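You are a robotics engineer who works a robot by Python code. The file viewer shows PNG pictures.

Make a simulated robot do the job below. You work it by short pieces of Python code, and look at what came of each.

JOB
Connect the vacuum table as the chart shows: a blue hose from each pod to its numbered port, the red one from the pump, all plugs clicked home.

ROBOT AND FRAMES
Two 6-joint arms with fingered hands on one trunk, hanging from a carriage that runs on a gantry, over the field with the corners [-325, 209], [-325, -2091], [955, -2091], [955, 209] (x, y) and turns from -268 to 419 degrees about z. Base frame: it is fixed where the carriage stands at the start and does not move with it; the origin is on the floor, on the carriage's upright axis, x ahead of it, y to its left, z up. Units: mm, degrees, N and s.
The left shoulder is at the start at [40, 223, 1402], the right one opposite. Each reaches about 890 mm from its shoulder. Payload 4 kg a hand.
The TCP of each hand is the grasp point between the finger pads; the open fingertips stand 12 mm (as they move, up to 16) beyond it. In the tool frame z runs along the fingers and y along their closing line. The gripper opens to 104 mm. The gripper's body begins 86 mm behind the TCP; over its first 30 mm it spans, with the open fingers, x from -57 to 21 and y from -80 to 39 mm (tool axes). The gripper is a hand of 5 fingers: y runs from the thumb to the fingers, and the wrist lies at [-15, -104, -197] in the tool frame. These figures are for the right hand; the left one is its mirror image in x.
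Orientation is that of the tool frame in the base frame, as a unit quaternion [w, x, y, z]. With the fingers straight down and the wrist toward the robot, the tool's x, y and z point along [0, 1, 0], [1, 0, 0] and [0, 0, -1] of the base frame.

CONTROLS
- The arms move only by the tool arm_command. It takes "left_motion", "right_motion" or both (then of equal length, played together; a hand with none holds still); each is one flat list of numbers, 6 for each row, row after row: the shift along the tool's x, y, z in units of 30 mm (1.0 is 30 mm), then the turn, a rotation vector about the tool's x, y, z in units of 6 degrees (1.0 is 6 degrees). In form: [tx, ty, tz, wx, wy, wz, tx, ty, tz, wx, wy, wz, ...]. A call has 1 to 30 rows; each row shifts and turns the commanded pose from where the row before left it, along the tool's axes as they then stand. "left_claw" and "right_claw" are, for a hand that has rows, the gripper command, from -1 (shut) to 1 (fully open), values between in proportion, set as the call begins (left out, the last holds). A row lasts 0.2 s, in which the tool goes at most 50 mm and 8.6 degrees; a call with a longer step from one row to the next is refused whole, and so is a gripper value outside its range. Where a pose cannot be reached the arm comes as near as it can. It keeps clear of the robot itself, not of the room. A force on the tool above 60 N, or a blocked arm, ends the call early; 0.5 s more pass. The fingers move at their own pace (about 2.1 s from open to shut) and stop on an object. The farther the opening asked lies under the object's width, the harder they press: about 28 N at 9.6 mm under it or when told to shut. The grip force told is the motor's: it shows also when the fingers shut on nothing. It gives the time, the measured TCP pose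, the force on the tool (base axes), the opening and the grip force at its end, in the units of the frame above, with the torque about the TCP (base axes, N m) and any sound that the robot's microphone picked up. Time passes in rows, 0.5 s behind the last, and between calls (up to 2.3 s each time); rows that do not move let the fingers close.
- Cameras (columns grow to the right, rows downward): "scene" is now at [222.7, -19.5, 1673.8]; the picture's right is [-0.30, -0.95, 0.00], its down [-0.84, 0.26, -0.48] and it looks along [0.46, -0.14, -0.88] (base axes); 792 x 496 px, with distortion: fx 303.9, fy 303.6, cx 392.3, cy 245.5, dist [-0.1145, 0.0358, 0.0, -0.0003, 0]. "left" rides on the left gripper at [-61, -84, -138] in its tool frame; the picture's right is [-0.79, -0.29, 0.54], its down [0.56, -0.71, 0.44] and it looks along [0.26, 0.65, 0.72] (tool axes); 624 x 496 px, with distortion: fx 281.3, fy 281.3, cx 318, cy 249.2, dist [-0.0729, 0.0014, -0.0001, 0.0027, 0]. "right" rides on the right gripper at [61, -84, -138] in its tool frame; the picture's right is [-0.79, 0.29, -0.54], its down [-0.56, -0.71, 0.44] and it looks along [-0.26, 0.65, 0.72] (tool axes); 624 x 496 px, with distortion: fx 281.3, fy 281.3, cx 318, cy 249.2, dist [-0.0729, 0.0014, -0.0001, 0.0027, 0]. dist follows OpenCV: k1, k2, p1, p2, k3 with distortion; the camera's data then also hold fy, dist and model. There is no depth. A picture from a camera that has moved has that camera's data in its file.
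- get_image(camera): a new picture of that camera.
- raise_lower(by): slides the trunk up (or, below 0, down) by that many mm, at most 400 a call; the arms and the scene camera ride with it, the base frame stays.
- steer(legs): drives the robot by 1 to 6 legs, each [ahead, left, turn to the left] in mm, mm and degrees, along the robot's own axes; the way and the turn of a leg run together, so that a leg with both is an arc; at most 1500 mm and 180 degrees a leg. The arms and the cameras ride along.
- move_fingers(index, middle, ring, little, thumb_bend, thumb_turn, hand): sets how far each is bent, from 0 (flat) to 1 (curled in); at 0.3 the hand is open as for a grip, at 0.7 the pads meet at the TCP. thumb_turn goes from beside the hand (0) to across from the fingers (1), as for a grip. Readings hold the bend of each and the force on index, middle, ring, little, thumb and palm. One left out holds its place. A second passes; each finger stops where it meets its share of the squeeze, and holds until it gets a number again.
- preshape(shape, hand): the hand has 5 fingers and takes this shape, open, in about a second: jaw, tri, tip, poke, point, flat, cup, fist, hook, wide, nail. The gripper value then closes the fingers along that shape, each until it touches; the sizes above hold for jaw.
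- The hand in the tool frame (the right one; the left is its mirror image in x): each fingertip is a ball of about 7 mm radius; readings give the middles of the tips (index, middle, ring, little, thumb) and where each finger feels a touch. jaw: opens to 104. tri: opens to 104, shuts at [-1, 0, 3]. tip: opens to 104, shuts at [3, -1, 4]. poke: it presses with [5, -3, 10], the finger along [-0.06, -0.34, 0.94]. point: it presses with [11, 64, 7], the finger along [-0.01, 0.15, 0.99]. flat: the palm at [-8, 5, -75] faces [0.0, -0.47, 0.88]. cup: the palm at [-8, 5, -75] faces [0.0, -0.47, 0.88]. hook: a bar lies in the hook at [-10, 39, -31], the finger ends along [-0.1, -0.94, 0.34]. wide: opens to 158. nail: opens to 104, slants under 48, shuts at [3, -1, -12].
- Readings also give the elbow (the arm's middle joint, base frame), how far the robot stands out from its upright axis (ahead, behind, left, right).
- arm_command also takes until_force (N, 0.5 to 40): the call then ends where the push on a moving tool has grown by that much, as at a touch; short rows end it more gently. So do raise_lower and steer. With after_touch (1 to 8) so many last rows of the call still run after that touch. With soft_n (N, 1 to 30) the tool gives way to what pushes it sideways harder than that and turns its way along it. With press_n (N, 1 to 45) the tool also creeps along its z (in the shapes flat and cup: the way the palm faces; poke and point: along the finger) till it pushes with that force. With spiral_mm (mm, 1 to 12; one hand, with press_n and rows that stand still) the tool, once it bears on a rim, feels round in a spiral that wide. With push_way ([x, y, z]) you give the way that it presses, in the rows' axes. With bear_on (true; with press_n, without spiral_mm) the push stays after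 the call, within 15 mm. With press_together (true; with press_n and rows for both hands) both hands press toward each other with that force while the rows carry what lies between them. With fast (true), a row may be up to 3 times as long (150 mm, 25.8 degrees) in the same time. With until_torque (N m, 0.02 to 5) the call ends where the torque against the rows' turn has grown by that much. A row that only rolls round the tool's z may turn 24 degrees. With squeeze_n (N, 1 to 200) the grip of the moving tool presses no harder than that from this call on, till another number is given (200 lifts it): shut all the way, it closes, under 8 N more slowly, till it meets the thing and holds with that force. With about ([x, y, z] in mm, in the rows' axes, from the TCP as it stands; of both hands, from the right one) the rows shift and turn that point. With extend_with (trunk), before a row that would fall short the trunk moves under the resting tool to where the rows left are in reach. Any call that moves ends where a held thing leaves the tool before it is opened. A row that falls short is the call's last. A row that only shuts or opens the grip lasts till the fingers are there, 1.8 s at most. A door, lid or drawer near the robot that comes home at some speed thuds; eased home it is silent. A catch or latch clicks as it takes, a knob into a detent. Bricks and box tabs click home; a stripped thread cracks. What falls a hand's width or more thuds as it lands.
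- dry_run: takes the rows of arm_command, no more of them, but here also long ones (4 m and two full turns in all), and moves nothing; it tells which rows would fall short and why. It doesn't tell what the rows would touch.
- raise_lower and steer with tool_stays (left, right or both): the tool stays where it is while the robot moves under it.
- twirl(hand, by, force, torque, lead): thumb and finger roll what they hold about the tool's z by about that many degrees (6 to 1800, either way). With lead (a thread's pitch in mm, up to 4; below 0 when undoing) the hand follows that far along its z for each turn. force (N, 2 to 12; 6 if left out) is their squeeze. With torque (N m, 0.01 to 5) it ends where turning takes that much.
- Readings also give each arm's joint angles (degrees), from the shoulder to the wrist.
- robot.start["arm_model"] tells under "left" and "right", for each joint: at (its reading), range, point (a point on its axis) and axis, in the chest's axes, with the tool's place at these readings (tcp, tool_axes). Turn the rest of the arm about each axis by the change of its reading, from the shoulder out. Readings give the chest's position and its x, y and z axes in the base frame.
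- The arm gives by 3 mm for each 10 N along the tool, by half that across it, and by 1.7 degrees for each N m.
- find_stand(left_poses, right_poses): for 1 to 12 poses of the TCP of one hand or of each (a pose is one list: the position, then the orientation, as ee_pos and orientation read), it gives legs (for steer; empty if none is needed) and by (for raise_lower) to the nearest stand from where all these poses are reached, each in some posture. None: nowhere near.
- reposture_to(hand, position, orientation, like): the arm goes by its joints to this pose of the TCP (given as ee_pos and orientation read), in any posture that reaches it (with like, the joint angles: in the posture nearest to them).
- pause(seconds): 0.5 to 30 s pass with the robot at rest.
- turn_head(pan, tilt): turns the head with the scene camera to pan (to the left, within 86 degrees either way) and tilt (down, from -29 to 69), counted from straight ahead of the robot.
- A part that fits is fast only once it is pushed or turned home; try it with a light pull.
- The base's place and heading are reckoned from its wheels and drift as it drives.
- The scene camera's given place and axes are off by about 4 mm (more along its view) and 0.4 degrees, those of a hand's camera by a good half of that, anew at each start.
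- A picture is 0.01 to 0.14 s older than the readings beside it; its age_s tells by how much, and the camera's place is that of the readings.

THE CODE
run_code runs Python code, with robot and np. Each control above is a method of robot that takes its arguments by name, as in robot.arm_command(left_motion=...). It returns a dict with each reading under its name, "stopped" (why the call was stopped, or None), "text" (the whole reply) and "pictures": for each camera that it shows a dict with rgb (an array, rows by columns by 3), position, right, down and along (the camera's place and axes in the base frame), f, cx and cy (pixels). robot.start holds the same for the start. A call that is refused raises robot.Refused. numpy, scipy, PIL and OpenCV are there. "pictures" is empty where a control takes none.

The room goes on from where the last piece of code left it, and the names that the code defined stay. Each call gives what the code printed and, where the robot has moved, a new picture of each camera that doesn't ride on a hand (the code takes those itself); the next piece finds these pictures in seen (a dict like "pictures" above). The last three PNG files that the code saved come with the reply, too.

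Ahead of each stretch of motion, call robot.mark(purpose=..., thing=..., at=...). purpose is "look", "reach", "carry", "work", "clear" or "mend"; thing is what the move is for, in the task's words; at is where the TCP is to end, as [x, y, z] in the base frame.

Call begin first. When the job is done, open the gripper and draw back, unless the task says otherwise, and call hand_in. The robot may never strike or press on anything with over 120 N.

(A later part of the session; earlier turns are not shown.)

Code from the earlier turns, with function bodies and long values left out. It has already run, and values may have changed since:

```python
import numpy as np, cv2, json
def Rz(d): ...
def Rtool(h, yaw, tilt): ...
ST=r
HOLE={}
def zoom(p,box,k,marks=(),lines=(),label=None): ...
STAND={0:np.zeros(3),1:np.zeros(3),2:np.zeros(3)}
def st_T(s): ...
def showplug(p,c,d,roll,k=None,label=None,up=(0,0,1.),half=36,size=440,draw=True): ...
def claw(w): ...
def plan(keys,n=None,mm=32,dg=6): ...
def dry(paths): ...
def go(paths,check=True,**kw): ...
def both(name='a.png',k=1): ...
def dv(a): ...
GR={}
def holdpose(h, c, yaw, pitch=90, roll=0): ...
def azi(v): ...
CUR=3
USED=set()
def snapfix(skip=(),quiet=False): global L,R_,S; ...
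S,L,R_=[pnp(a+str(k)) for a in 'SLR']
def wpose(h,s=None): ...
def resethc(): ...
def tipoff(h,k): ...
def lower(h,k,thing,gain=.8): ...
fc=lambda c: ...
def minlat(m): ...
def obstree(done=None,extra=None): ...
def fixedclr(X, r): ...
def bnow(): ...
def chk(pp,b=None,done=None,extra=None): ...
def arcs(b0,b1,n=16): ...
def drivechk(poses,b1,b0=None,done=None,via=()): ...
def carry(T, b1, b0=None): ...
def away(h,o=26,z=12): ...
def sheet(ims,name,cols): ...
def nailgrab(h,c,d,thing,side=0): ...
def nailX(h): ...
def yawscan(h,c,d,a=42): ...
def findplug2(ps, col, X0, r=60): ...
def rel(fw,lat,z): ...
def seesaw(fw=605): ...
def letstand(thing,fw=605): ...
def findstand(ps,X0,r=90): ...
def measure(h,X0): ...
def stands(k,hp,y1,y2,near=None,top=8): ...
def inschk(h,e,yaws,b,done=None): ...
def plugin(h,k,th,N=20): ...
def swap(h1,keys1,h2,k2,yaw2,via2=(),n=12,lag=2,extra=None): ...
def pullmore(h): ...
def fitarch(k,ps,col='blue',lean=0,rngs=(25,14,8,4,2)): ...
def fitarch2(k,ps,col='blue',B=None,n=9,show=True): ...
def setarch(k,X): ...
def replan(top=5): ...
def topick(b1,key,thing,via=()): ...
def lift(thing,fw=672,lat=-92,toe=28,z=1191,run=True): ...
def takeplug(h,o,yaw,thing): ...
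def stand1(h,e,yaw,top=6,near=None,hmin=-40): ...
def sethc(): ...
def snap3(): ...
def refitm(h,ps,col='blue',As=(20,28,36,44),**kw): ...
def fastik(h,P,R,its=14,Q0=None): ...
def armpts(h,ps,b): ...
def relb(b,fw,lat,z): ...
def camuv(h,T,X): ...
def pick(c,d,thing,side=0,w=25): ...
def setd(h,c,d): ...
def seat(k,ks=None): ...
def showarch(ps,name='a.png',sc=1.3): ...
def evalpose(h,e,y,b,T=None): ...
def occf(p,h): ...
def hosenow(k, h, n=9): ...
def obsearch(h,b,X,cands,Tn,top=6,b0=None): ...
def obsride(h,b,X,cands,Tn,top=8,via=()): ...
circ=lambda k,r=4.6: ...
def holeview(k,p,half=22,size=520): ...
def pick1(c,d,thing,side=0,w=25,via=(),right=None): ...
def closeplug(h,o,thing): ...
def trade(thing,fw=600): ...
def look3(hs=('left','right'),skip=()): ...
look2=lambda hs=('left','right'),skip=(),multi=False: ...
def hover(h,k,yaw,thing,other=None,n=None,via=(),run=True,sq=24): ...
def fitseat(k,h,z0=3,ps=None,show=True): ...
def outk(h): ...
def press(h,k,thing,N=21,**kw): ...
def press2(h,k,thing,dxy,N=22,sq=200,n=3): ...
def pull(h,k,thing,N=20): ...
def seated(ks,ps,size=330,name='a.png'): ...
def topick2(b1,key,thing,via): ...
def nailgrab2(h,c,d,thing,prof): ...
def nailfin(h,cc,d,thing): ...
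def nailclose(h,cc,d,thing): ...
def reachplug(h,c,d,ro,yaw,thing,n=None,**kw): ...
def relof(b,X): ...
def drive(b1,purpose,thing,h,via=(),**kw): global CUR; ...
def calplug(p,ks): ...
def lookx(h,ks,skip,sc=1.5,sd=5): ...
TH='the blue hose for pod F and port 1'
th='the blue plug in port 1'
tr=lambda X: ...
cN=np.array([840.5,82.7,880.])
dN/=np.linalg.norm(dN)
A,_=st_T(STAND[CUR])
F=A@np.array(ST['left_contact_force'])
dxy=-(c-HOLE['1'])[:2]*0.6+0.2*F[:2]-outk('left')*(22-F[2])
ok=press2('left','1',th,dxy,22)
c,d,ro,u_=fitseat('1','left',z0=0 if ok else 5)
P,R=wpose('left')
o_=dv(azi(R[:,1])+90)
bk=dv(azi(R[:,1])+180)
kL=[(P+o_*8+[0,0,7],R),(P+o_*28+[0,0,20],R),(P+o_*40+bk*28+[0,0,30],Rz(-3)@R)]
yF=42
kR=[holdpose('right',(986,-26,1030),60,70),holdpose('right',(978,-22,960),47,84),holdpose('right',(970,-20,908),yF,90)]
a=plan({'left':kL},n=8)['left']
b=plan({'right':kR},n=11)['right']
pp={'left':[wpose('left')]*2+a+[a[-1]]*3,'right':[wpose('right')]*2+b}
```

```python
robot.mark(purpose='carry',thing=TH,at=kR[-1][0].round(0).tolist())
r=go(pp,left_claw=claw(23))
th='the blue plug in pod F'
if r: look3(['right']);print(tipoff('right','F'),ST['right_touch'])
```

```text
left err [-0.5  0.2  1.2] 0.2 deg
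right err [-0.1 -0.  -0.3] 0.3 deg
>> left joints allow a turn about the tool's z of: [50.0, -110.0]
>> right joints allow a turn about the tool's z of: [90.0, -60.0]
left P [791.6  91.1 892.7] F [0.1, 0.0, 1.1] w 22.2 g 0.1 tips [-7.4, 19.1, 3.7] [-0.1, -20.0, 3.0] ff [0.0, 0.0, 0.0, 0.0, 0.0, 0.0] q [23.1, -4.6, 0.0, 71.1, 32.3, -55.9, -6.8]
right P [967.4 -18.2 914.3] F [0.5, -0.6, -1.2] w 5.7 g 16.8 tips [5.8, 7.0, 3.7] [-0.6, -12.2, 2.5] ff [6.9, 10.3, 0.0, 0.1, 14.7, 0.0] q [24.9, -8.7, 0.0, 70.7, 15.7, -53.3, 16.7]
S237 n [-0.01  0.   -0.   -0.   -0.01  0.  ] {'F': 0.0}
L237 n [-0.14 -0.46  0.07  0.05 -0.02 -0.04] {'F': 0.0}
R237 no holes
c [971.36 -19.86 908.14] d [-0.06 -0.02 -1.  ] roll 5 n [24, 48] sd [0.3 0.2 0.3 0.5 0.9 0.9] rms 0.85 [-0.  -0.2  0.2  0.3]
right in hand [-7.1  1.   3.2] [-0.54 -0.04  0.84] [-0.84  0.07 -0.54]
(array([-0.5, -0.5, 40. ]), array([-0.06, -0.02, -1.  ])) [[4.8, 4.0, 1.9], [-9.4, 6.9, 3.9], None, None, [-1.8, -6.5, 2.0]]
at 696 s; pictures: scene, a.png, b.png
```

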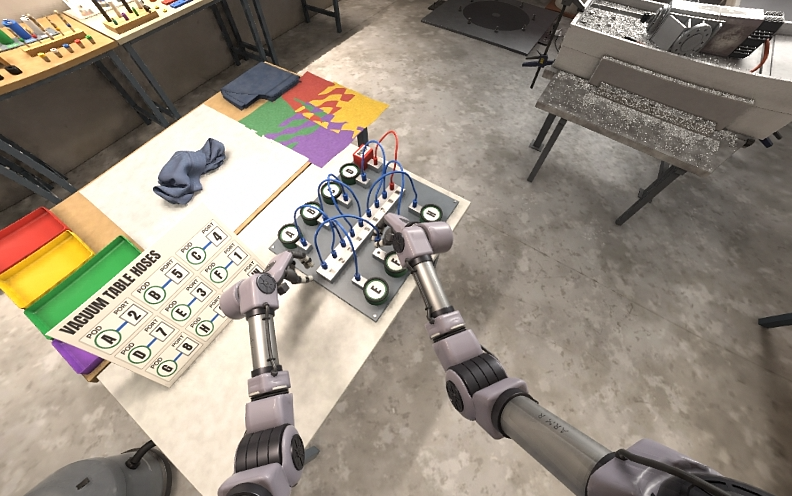

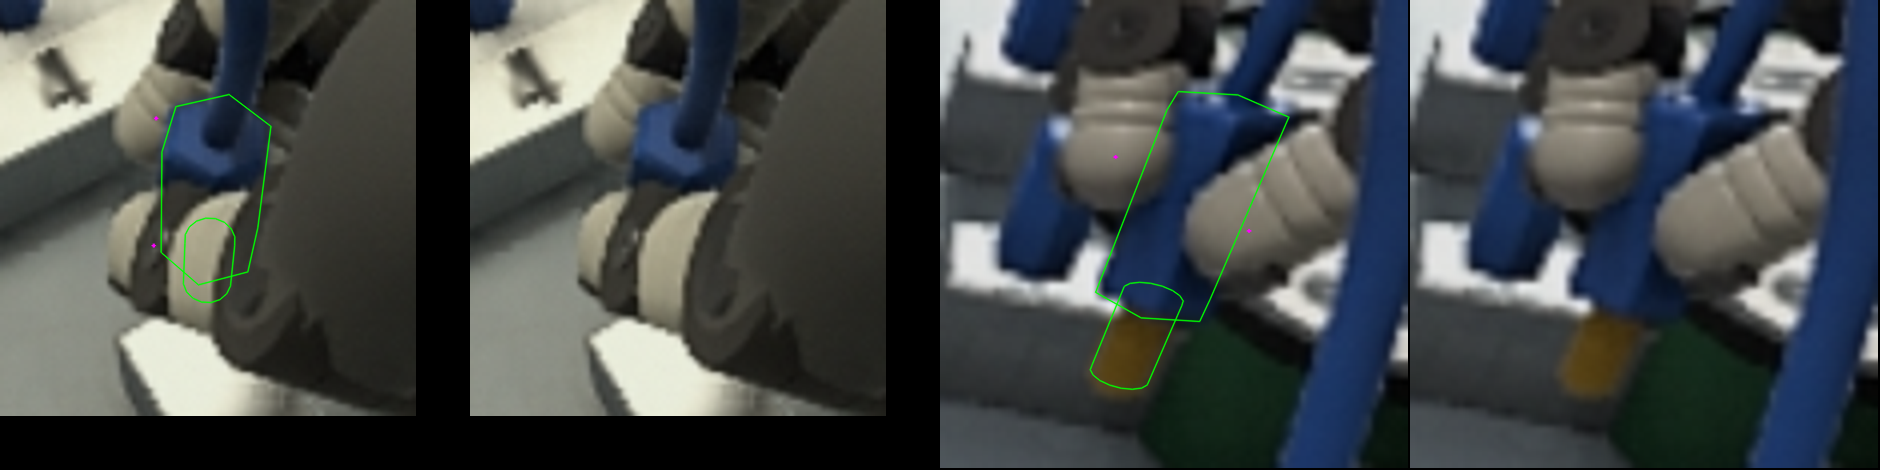

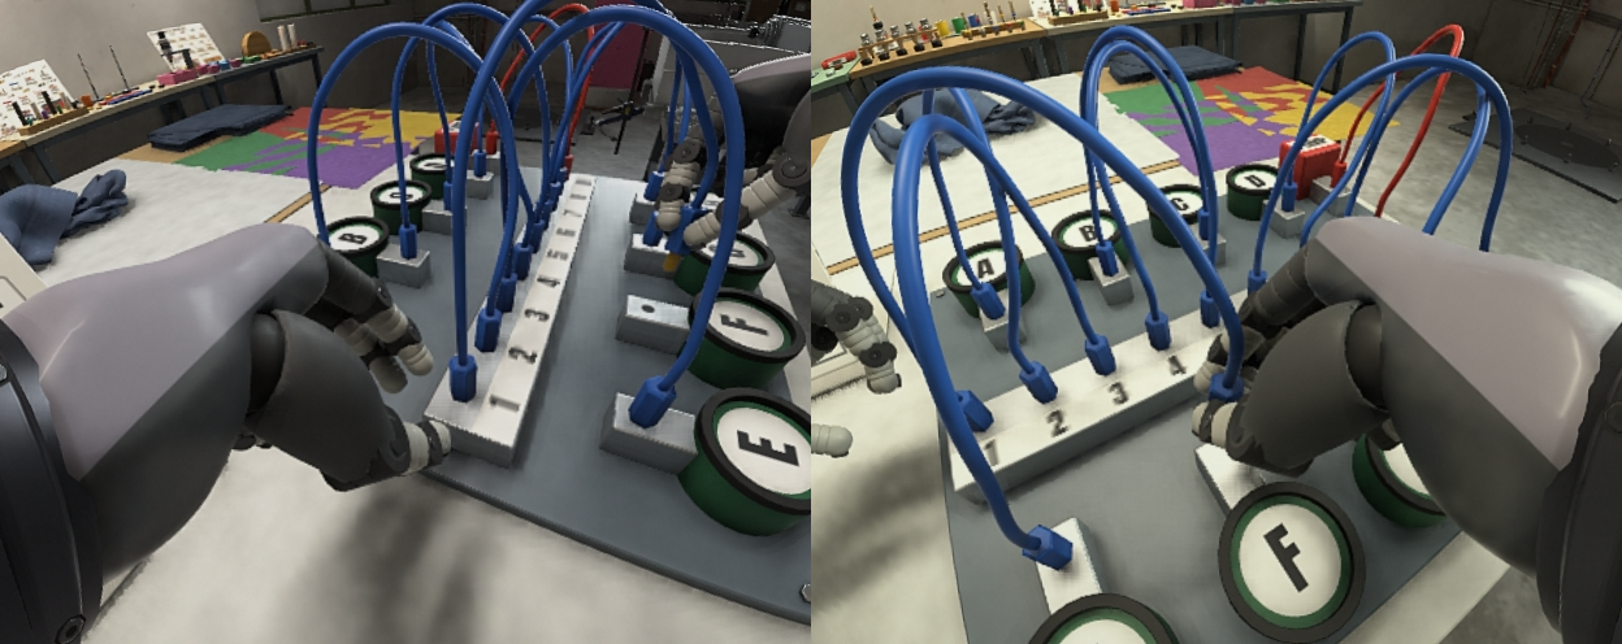

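```python
r=hover('right','F',yF,TH,sq=21);print(ST['right_touch'])
```

```text
right marg [4, 4, 4, 4, 4] J4min 66 J6 -52 -45
   hoses [51, 49, 48, 47, 47] 
   fixed [51, 46, 39, 34, 31]
right err [-0.3  1.  -1.2] 0.1 deg
>> right joints allow a turn about the tool's z of: [90.0, -60.0]
right P [966.2 -16.6 885.5] F [0.2, 0.2, -0.6] w 6.0 g 21.0 tips [5.9, 5.9, 3.8] [-0.9, -12.1, 1.6] ff [8.9, 12.4, 0.1, 0.0, 18.6, 0.0] q [23.7, -9.0, 0.0, 66.6, 15.8, -45.8, 13.0]
S238 no holes
L238 no holes
R238 no holes
c [968.85 -21.32 879.31] d [-0.07  0.04 -1.  ] roll -4 n [24, 40] sd [0.4 0.2 0.4 0.7 1.1 1.2] rms 0.83 [ 0.  -0.1  0.   0.2]
right in hand [-6.3  0.9  3. ] [-0.48 -0.06  0.88] [-0.87  0.13 -0.47]
tip (array([-3.2, -0.4, 11.2]), array([-0.07,  0.04, -1.  ]))
[[3.6, 2.9, 2.4], [-8.7, 6.6, 4.1], None, None, [-2.0, -7.0, 1.8]]
at 698 s; pictures: scene, a.png, b.png
```

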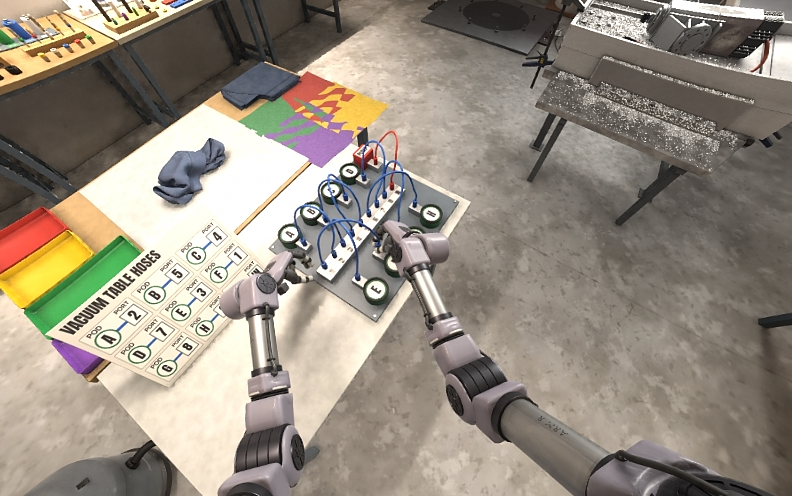

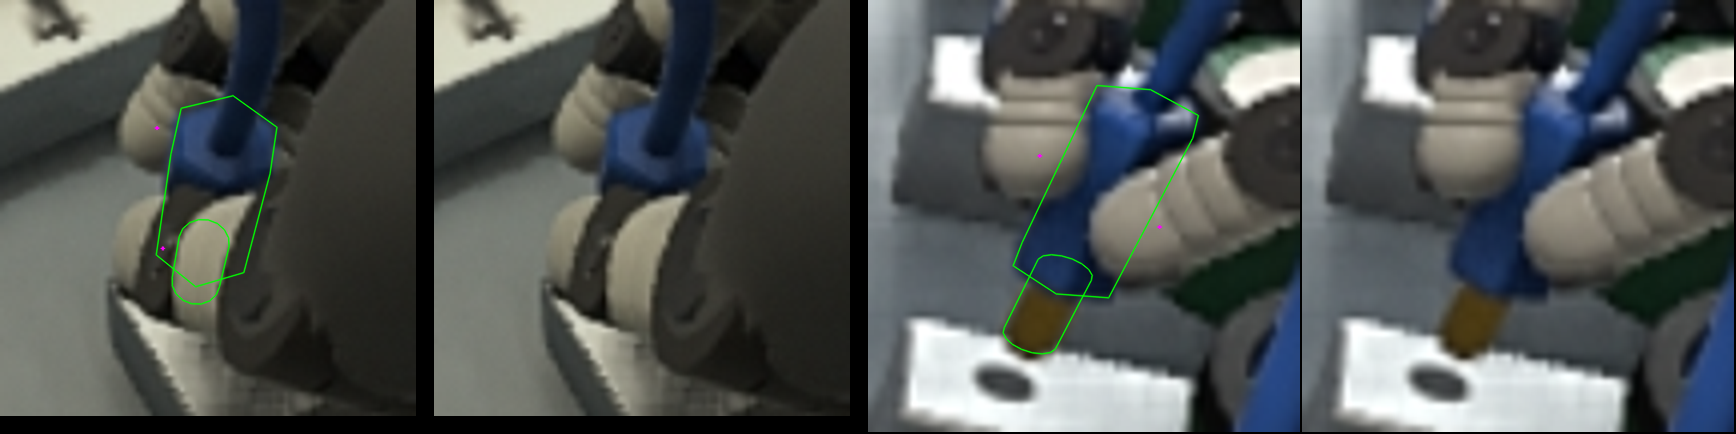

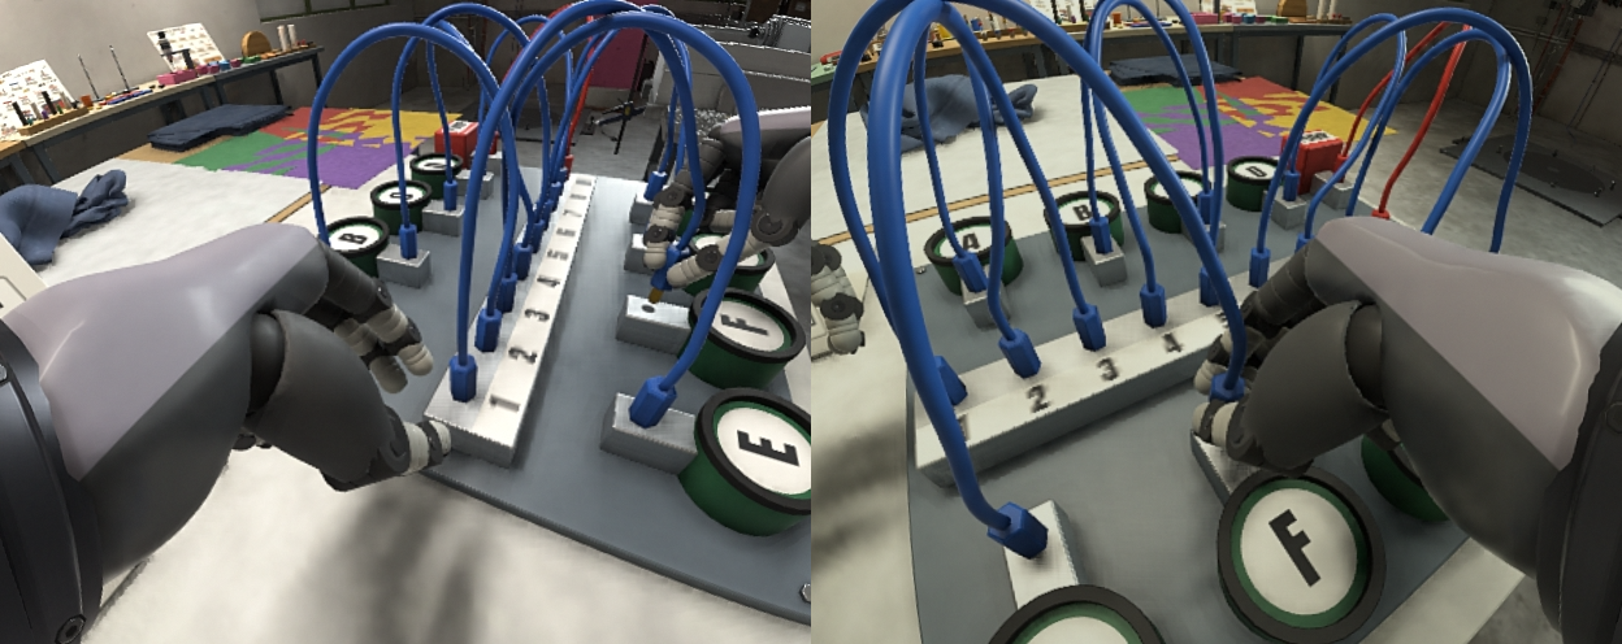

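```python
look3(['right'],skip=());print(tipoff('right','F'))
print(calplug(R_,'34'),calplug(L,'E'))
```

```text
S239 n [ 0.02  0.5  -0.01 -0.19  0.01 -0.01] {'F': 0.1}
L239 n [-0.21 -0.59  0.11  0.07 -0.03 -0.05] {'F': 0.0}
R239 no holes
c [968.84 -21.13 879.71] d [-0.06  0.05 -1.  ] roll -2 n [26, 41] sd [0.3 0.2 0.4 0.6 0.9 1.1] rms 0.78 [ 0.   0.1 -0.1 -0.1]
right in hand [-6.   1.1  2.8] [-0.47 -0.05  0.88] [-0.87  0.16 -0.46]
(array([-3.1,  0.1, 11.6]), array([-0.06,  0.05, -1.  ]))
[[0.36, 0.98], [0.83, 1.65], [0.37, 1.06], [1.05, 2.0], [1.07, 2.04], [1.06, 2.08]]
[[-1.04, 0.28], [-1.01, 0.23], [-1.02, 0.24]]
[0.94 1.83] [-1.02  0.24]
at 698 s; pictures: a.png, b.png
```

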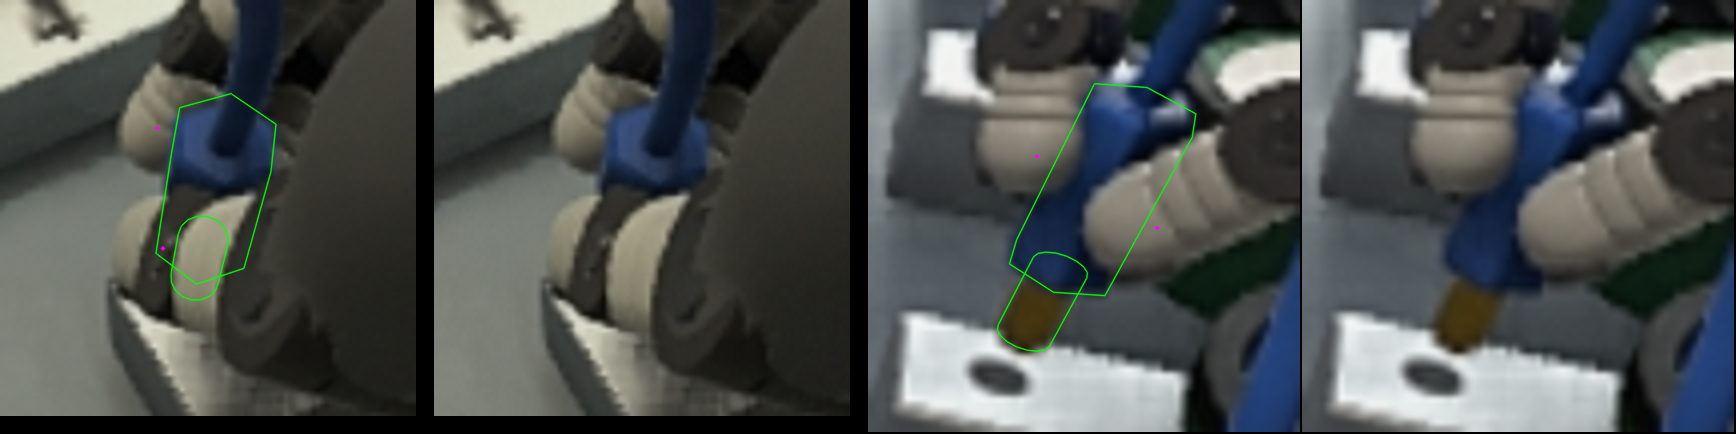

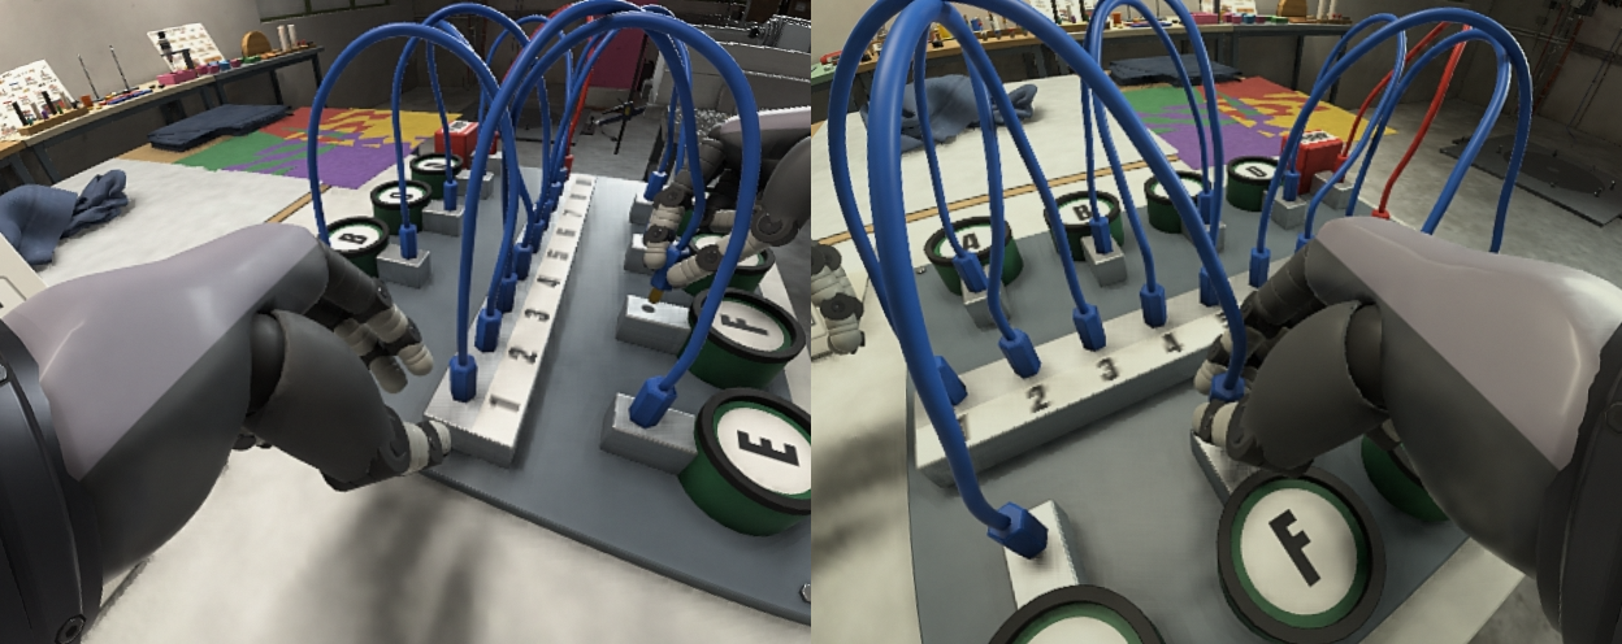

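```python
P,R=wpose('right');GR['right']['c']=GR['right']['c']+R.T@np.array([-.4,.1,0])
z=lower('right','F',th)
resethc();snapfix(skip=('F',),quiet=True);sethc();print(ST['right_touch'])
c,d,ro,u_=fitseat('F','right',z0=7)
```

```text
STOPPED: stopped in row 7 (right hand): the force on the tool changed by as much as was asked; the commanded pose now lies on the row's line, as far along as the tool got
right err [ 0.1 -0.9  4.4] 0.1 deg
>> right joints allow a turn about the tool's z of: [80.0, -50.0]
>> stopped in row 7 (right hand): the force on the tool changed by as much as was asked; the commanded pose now lies on the row's line, as far along as the tool got
right P [967.5 -19.2 863. ] F [0.3, 0.5, 0.6] w 6.3 g 21.2 tips [5.1, 5.7, 2.7] [-0.9, -12.1, 1.6] ff [8.5, 13.5, 0.0, 0.1, 19.5, 0.1] q [24.9, -9.7, 0.0, 61.1, 11.8, -41.6, 12.5]
tip (array([  0.2,  -1. , -10.6]), array([-0.01,  0.01, -1.  ]))
S240 no holes
L240 no holes
R240 no holes
[[4.2, 4.3, 2.6], [-8.4, 5.7, 4.1], None, None, [-1.7, -7.2, 1.7]]
c [969.58 -20.57 862.9 ] d [ 0.04  0.03 -1.  ] roll -2 n [7, 25] sd [0.3 0.2 0.6 0.8 0.8 1.2] rms 0.56 [-0.1  0.1  0.1 -0. ]
centre off [-0.7 -0.7  8.3] top off [-1.2 -1.1  8.3] tilt 2.7
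at 700 s; pictures: scene, a.png
```

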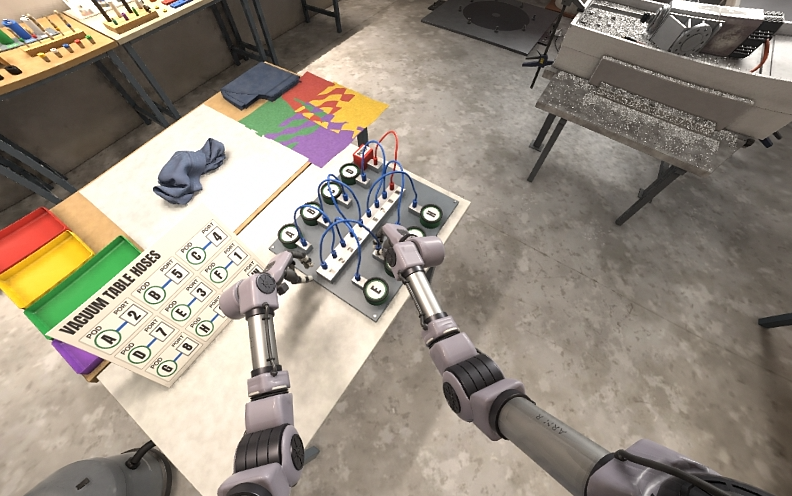

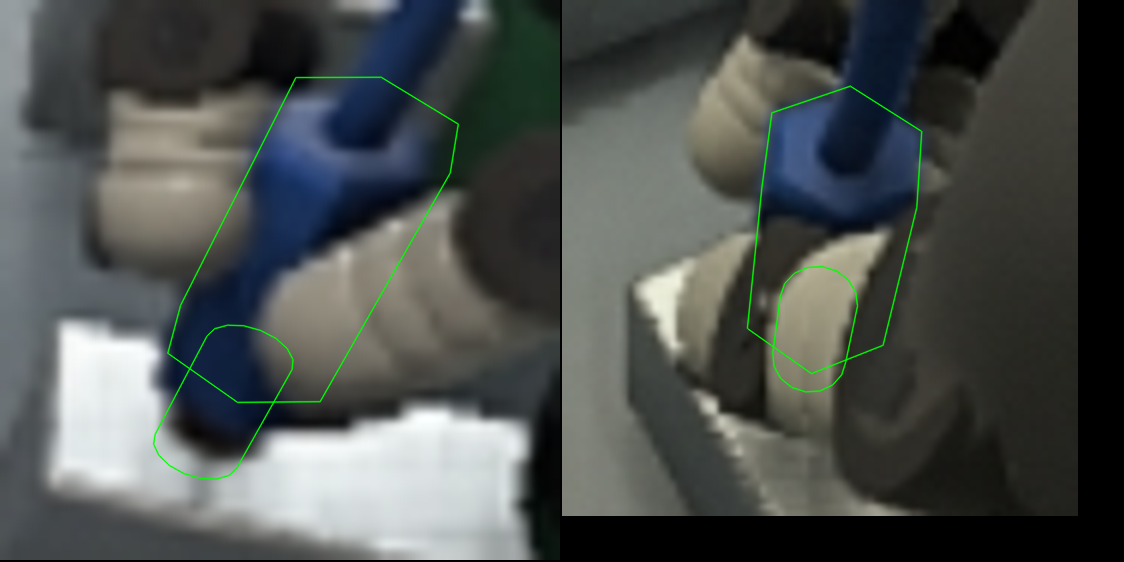

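```python
A,_=st_T(STAND[CUR]);F=A@np.array(ST['right_contact_force'])
dxy=np.array([.3,.4])+0.2*F[:2]-outk('right')*(22-F[2]);print(F,dxy,outk('right'))
ok=press2('right','F',th,dxy,22,sq=26);print(ok)
if ok: print('pull',pull('right','F',th));USED.add('F')
resethc();snap3()
X=HOLE['F']+[0,0,14.2]
sheet([showplug(p,X,np.array([0,0,-1.]),0,up=(1,0,0),size=560,half=28,draw=dr) for p,dr in((L,True),(L,False),(R_,True))],'a.png',3)
```

```text
[0.3 0.5 0.6] [-2.67 -5.24] [0.14 0.27]
heard snap
right P [968.4 -17.1 860.2] F [-5.7, -0.6, 21.9] w 5.8 g 25.8 tips [5.1, 5.7, 2.7] [1.0, -10.8, 1.6] ff [13.5, 15.5, 0.1, 0.0, 28.2, 0.0] q [24.5, -9.4, 0.0, 60.1, 13.1, -39.4, 11.4]
tip (array([  1.3,   1.8, -13.3]), array([-0.  ,  0.03, -1.  ])) [[3.6, 3.6, 2.1], [-8.3, 6.7, 4.5], None, None, [-0.8, -6.7, 1.8]]
>> heard: snap
True
right err [ -2.3  -6.4 -13. ] 1.3 deg
>> right joints allow a turn about the tool's z of: [80.0, -50.0]
right P [967.9 -17.  861.1] F [3.2, -1.7, -3.0] w 5.2 g 25.9 tips [6.4, 6.4, 4.3] [-0.2, -10.7, 1.8] ff [10.6, 17.2, 0.0, 0.0, 24.2, 0.0] q [25.4, -9.9, 0.0, 59.5, 11.3, -40.6, 12.8]
tip (array([  0.6,   1.1, -12.4]), array([-0.01,  0.01, -1.  ]))
pull -3.0
at 703 s; pictures: scene, a.png
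```

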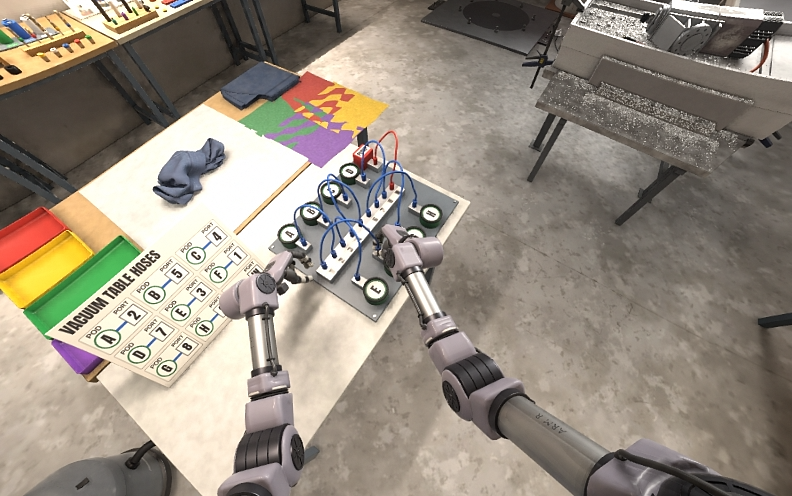

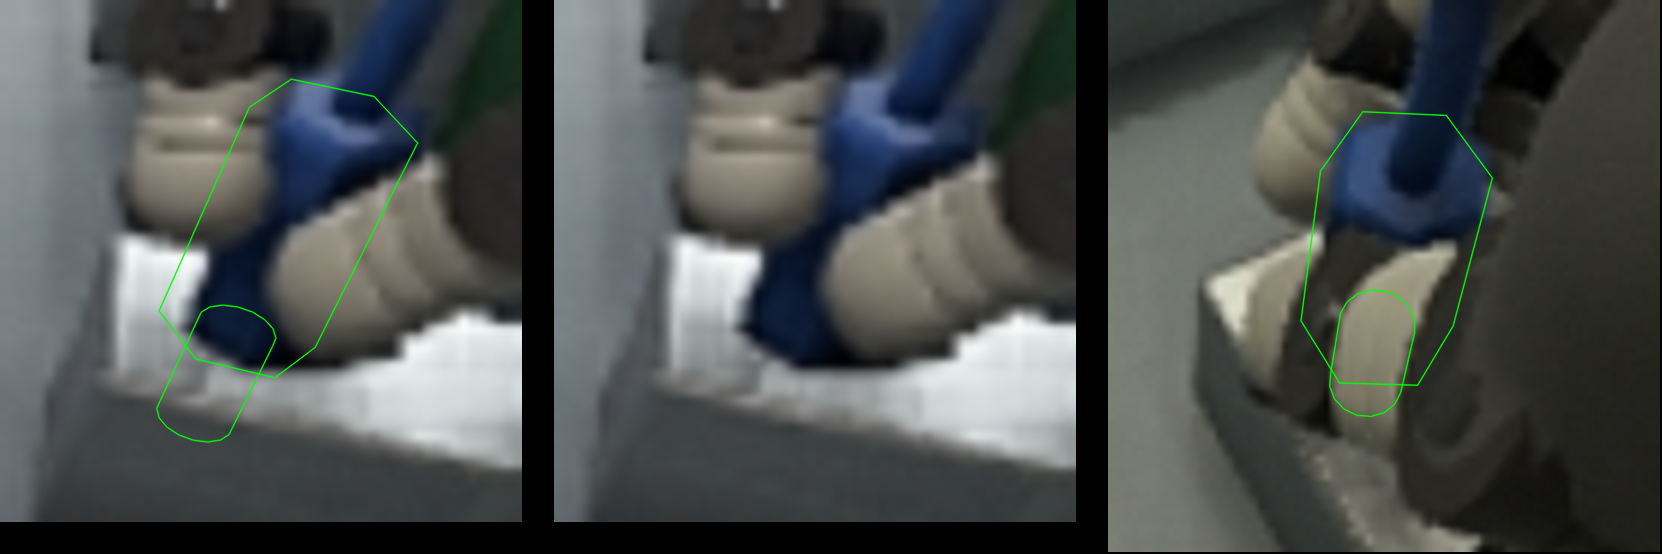

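```python
Xn=hosenow('1','right')
P,R=wpose('right');o_=dv(azi(R[:,1])-90)
kR=[(P+o_*7+[0,0,9],R),(P+o_*34+[0,0,30],R),(P+o_*80+[-10,-12,66],Rz(4)@R),(np.array([985,-200,975.]),Rtool('right',48,30))]
Pl,Rl=wpose('left');kL=[(np.array([715,30,955.]),Rtool('left',38,30))]
a=plan({'right':kR,'left':kL},n=12);pp={'right':[wpose('right')]*2+a['right'],'left':[wpose('left')]*2+a['left']};chk(pp,extra=Xn);print(dry(pp))
for k in('1','IN','A','P','E','H'): print(k,camuv('left',kL[-1],HOLE[k]+[0,0,14]),camuv('right',kR[-1],HOLE[k]+[0,0,14]))
```

```text
right marg [3, 3, 4, 4, 6, 7, 10, 12, 14, 16, 18, 20, 22, 23] J4min 60 J6 -72 -40
   hoses [3, 3, 0, 1, 12, 29, 48, 67, 88, 107, 126, 142, 156, 165] 
   fixed [13, 13, 13, 15, 24, 36, 50, 63, 76, 90, 103, 115, 125, 131]
left marg [8, 8, 8, 7, 7, 7, 7, 7, 6, 7, 7, 7, 7, 7] J4min 71 J6 -79 -56
   hoses [23, 23, 26, 30, 36, 43, 51, 61, 71, 81, 90, 98, 103, 107] 
   fixed [109, 109, 114, 119, 125, 133, 141, 147, 150, 153, 157, 160, 164, 166]
   hands [175, 175, 182, 194, 211, 230, 250, 267, 281, 294, 304, 312, 318, 321]
(True, ['every row is in reach'])
1 (321, 247, 'dist', 335) (127, 215, 'dist', 459)
IN (385, 118, 'dist', 621) (352, 166, 'dist', 517)
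A (257, 217, 'dist', 391) (142, 171, 'dist', 539)
P (340, 101, 'dist', 706) (351, 132, 'dist', 632)
E (414, 252, 'dist', 338) (150, 266, 'dist', 378)
H (438, 128, 'dist', 596) (375, 205, 'dist', 440)
at 703 s; pictures: scene
```

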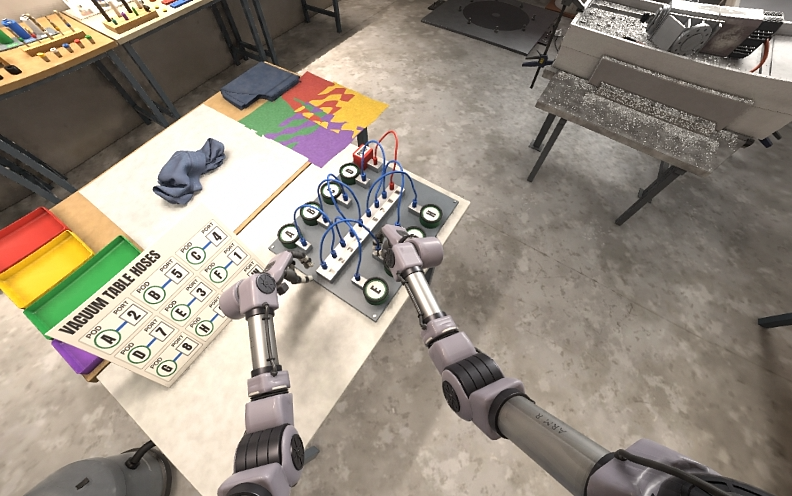

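```python
kR[-1]=(np.array([1005,-205,975.]),Rtool('right',33,32));kR[-2]=(kR[-2][0],R)
kL=[(np.array([700,70,955.]),Rtool('left',52,32))]
a=plan({'right':kR,'left':kL},n=12);pp={'right':[wpose('right')]*2+a['right'],'left':[wpose('left')]*2+a['left']};chk(pp,extra=Xn)
for k in('1','IN','A','P','E','H'): print(k,camuv('left',kL[-1],HOLE[k]+[0,0,14]),camuv('right',kR[-1],HOLE[k]+[0,0,14]))
robot.mark(purpose='clear',thing=th,at=kR[-1][0].round(0).tolist())
r=go(pp,right_claw=claw(40),left_claw=claw(40),squeeze_n=200)
resethc();snap3();both('b.png',1.5)
```

```text
right marg [3, 3, 4, 4, 6, 7, 9, 10, 11, 13, 15, 17, 19, 21] J4min 60 J6 -66 -40
   hoses [3, 3, 0, 1, 13, 30, 50, 70, 90, 112, 132, 151, 165, 175] 
   fixed [13, 13, 13, 15, 24, 36, 51, 63, 77, 92, 107, 120, 130, 138]
left marg [8, 8, 8, 8, 7, 7, 7, 8, 8, 9, 9, 9, 10, 10] J4min 71 J6 -71 -56
   hoses [23, 23, 27, 33, 41, 50, 60, 71, 83, 93, 103, 111, 118, 122] 
   fixed [109, 109, 113, 116, 120, 125, 130, 135, 141, 146, 151, 155, 158, 161]
   hands [175, 175, 183, 198, 218, 240, 265, 286, 307, 327, 336, 336, 336, 336]
1 (383, 256, 'dist', 332) (60, 265, 'dist', 456)
IN (467, 134, 'dist', 624) (291, 165, 'dist', 511)
A (322, 212, 'dist', 383) (68, 213, 'dist', 536)
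P (422, 109, 'dist', 705) (283, 131, 'dist', 626)
E (480, 281, 'dist', 344) (99, 314, 'dist', 375)
H (524, 155, 'dist', 604) (321, 199, 'dist', 434)
right err [1.  3.3 0.6] 0.5 deg
left err [-1.1  0.3 -0.7] 0.4 deg
>> left joints allow a turn about the tool's z of: [140.0, -30.0]
>> right joints allow a turn about the tool's z of: [90.0, -140.0]
right P [1006.  -201.7  975.6] F [-1.0, 0.6, -0.4] w 40.7 g 0.1 tips [7.7, 26.7, 3.9] [0.3, -28.2, 3.0] ff [0.1, 0.1, 0.0, 0.1, 0.0, 0.1] q [2.8, 10.1, 0.0, 110.2, 22.2, -66.4, 32.3]
left P [698.9  70.3 954.3] F [0.1, -0.3, -0.1] w 37.3 g 0.1 tips [-8.3, 26.9, 3.9] [0.3, -27.9, 3.3] ff [0.1, 0.0, 0.0, 0.0, 0.0, 0.0] q [9.8, -0.2, 0.0, 101.4, 25.5, -70.9, 12.7]
at 707 s; pictures: scene, b.png
```

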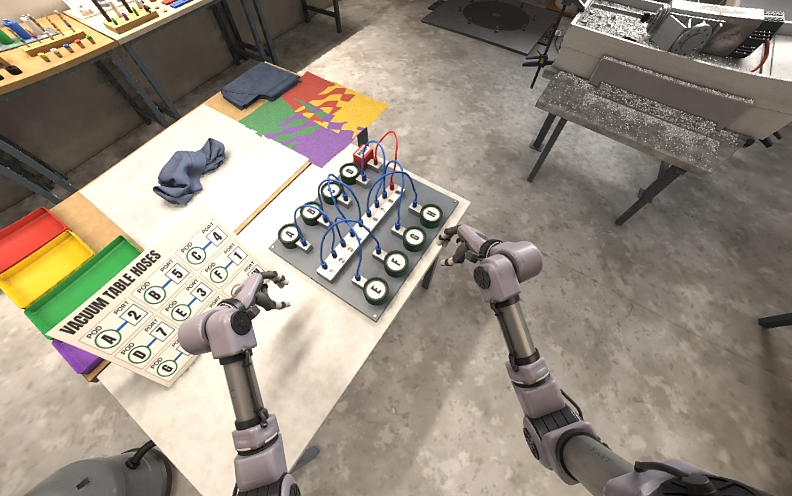

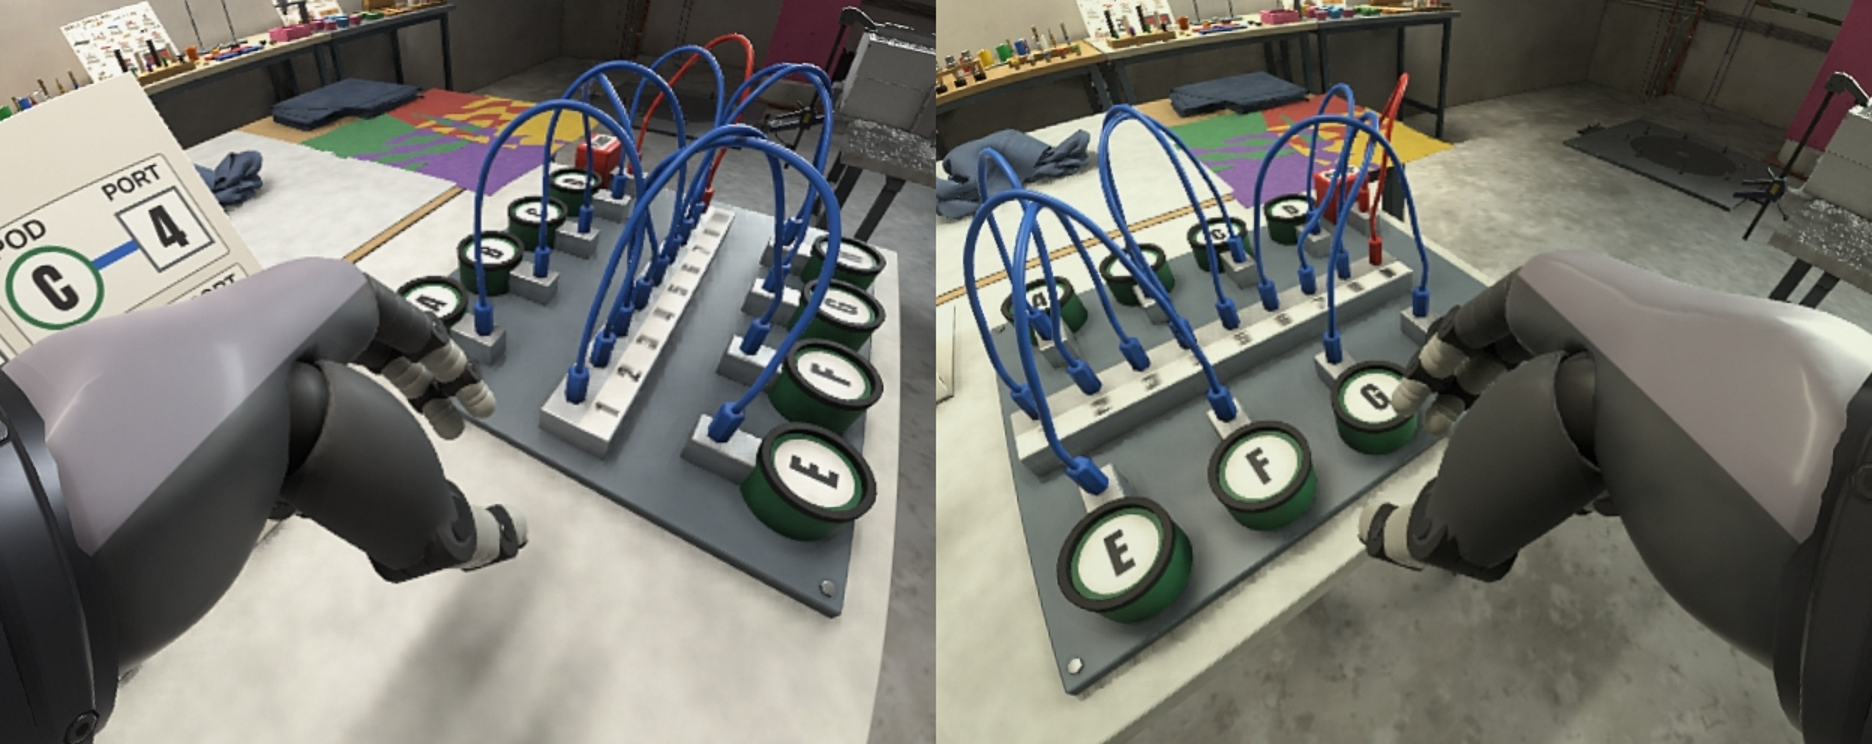

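```python
seated(['1','2','3','4','5','6','7','8','IN'],[R_,L],size=300,name='a.png')
seated(['A','B','C','D','P','E','F','G','H'],[L,R_],size=300,name='b.png')
sheet([zoom(S,(260,120,480,330),6)],'c.png',1)
```

```text
at 707 s; pictures: a.png, b.png, c.png
```

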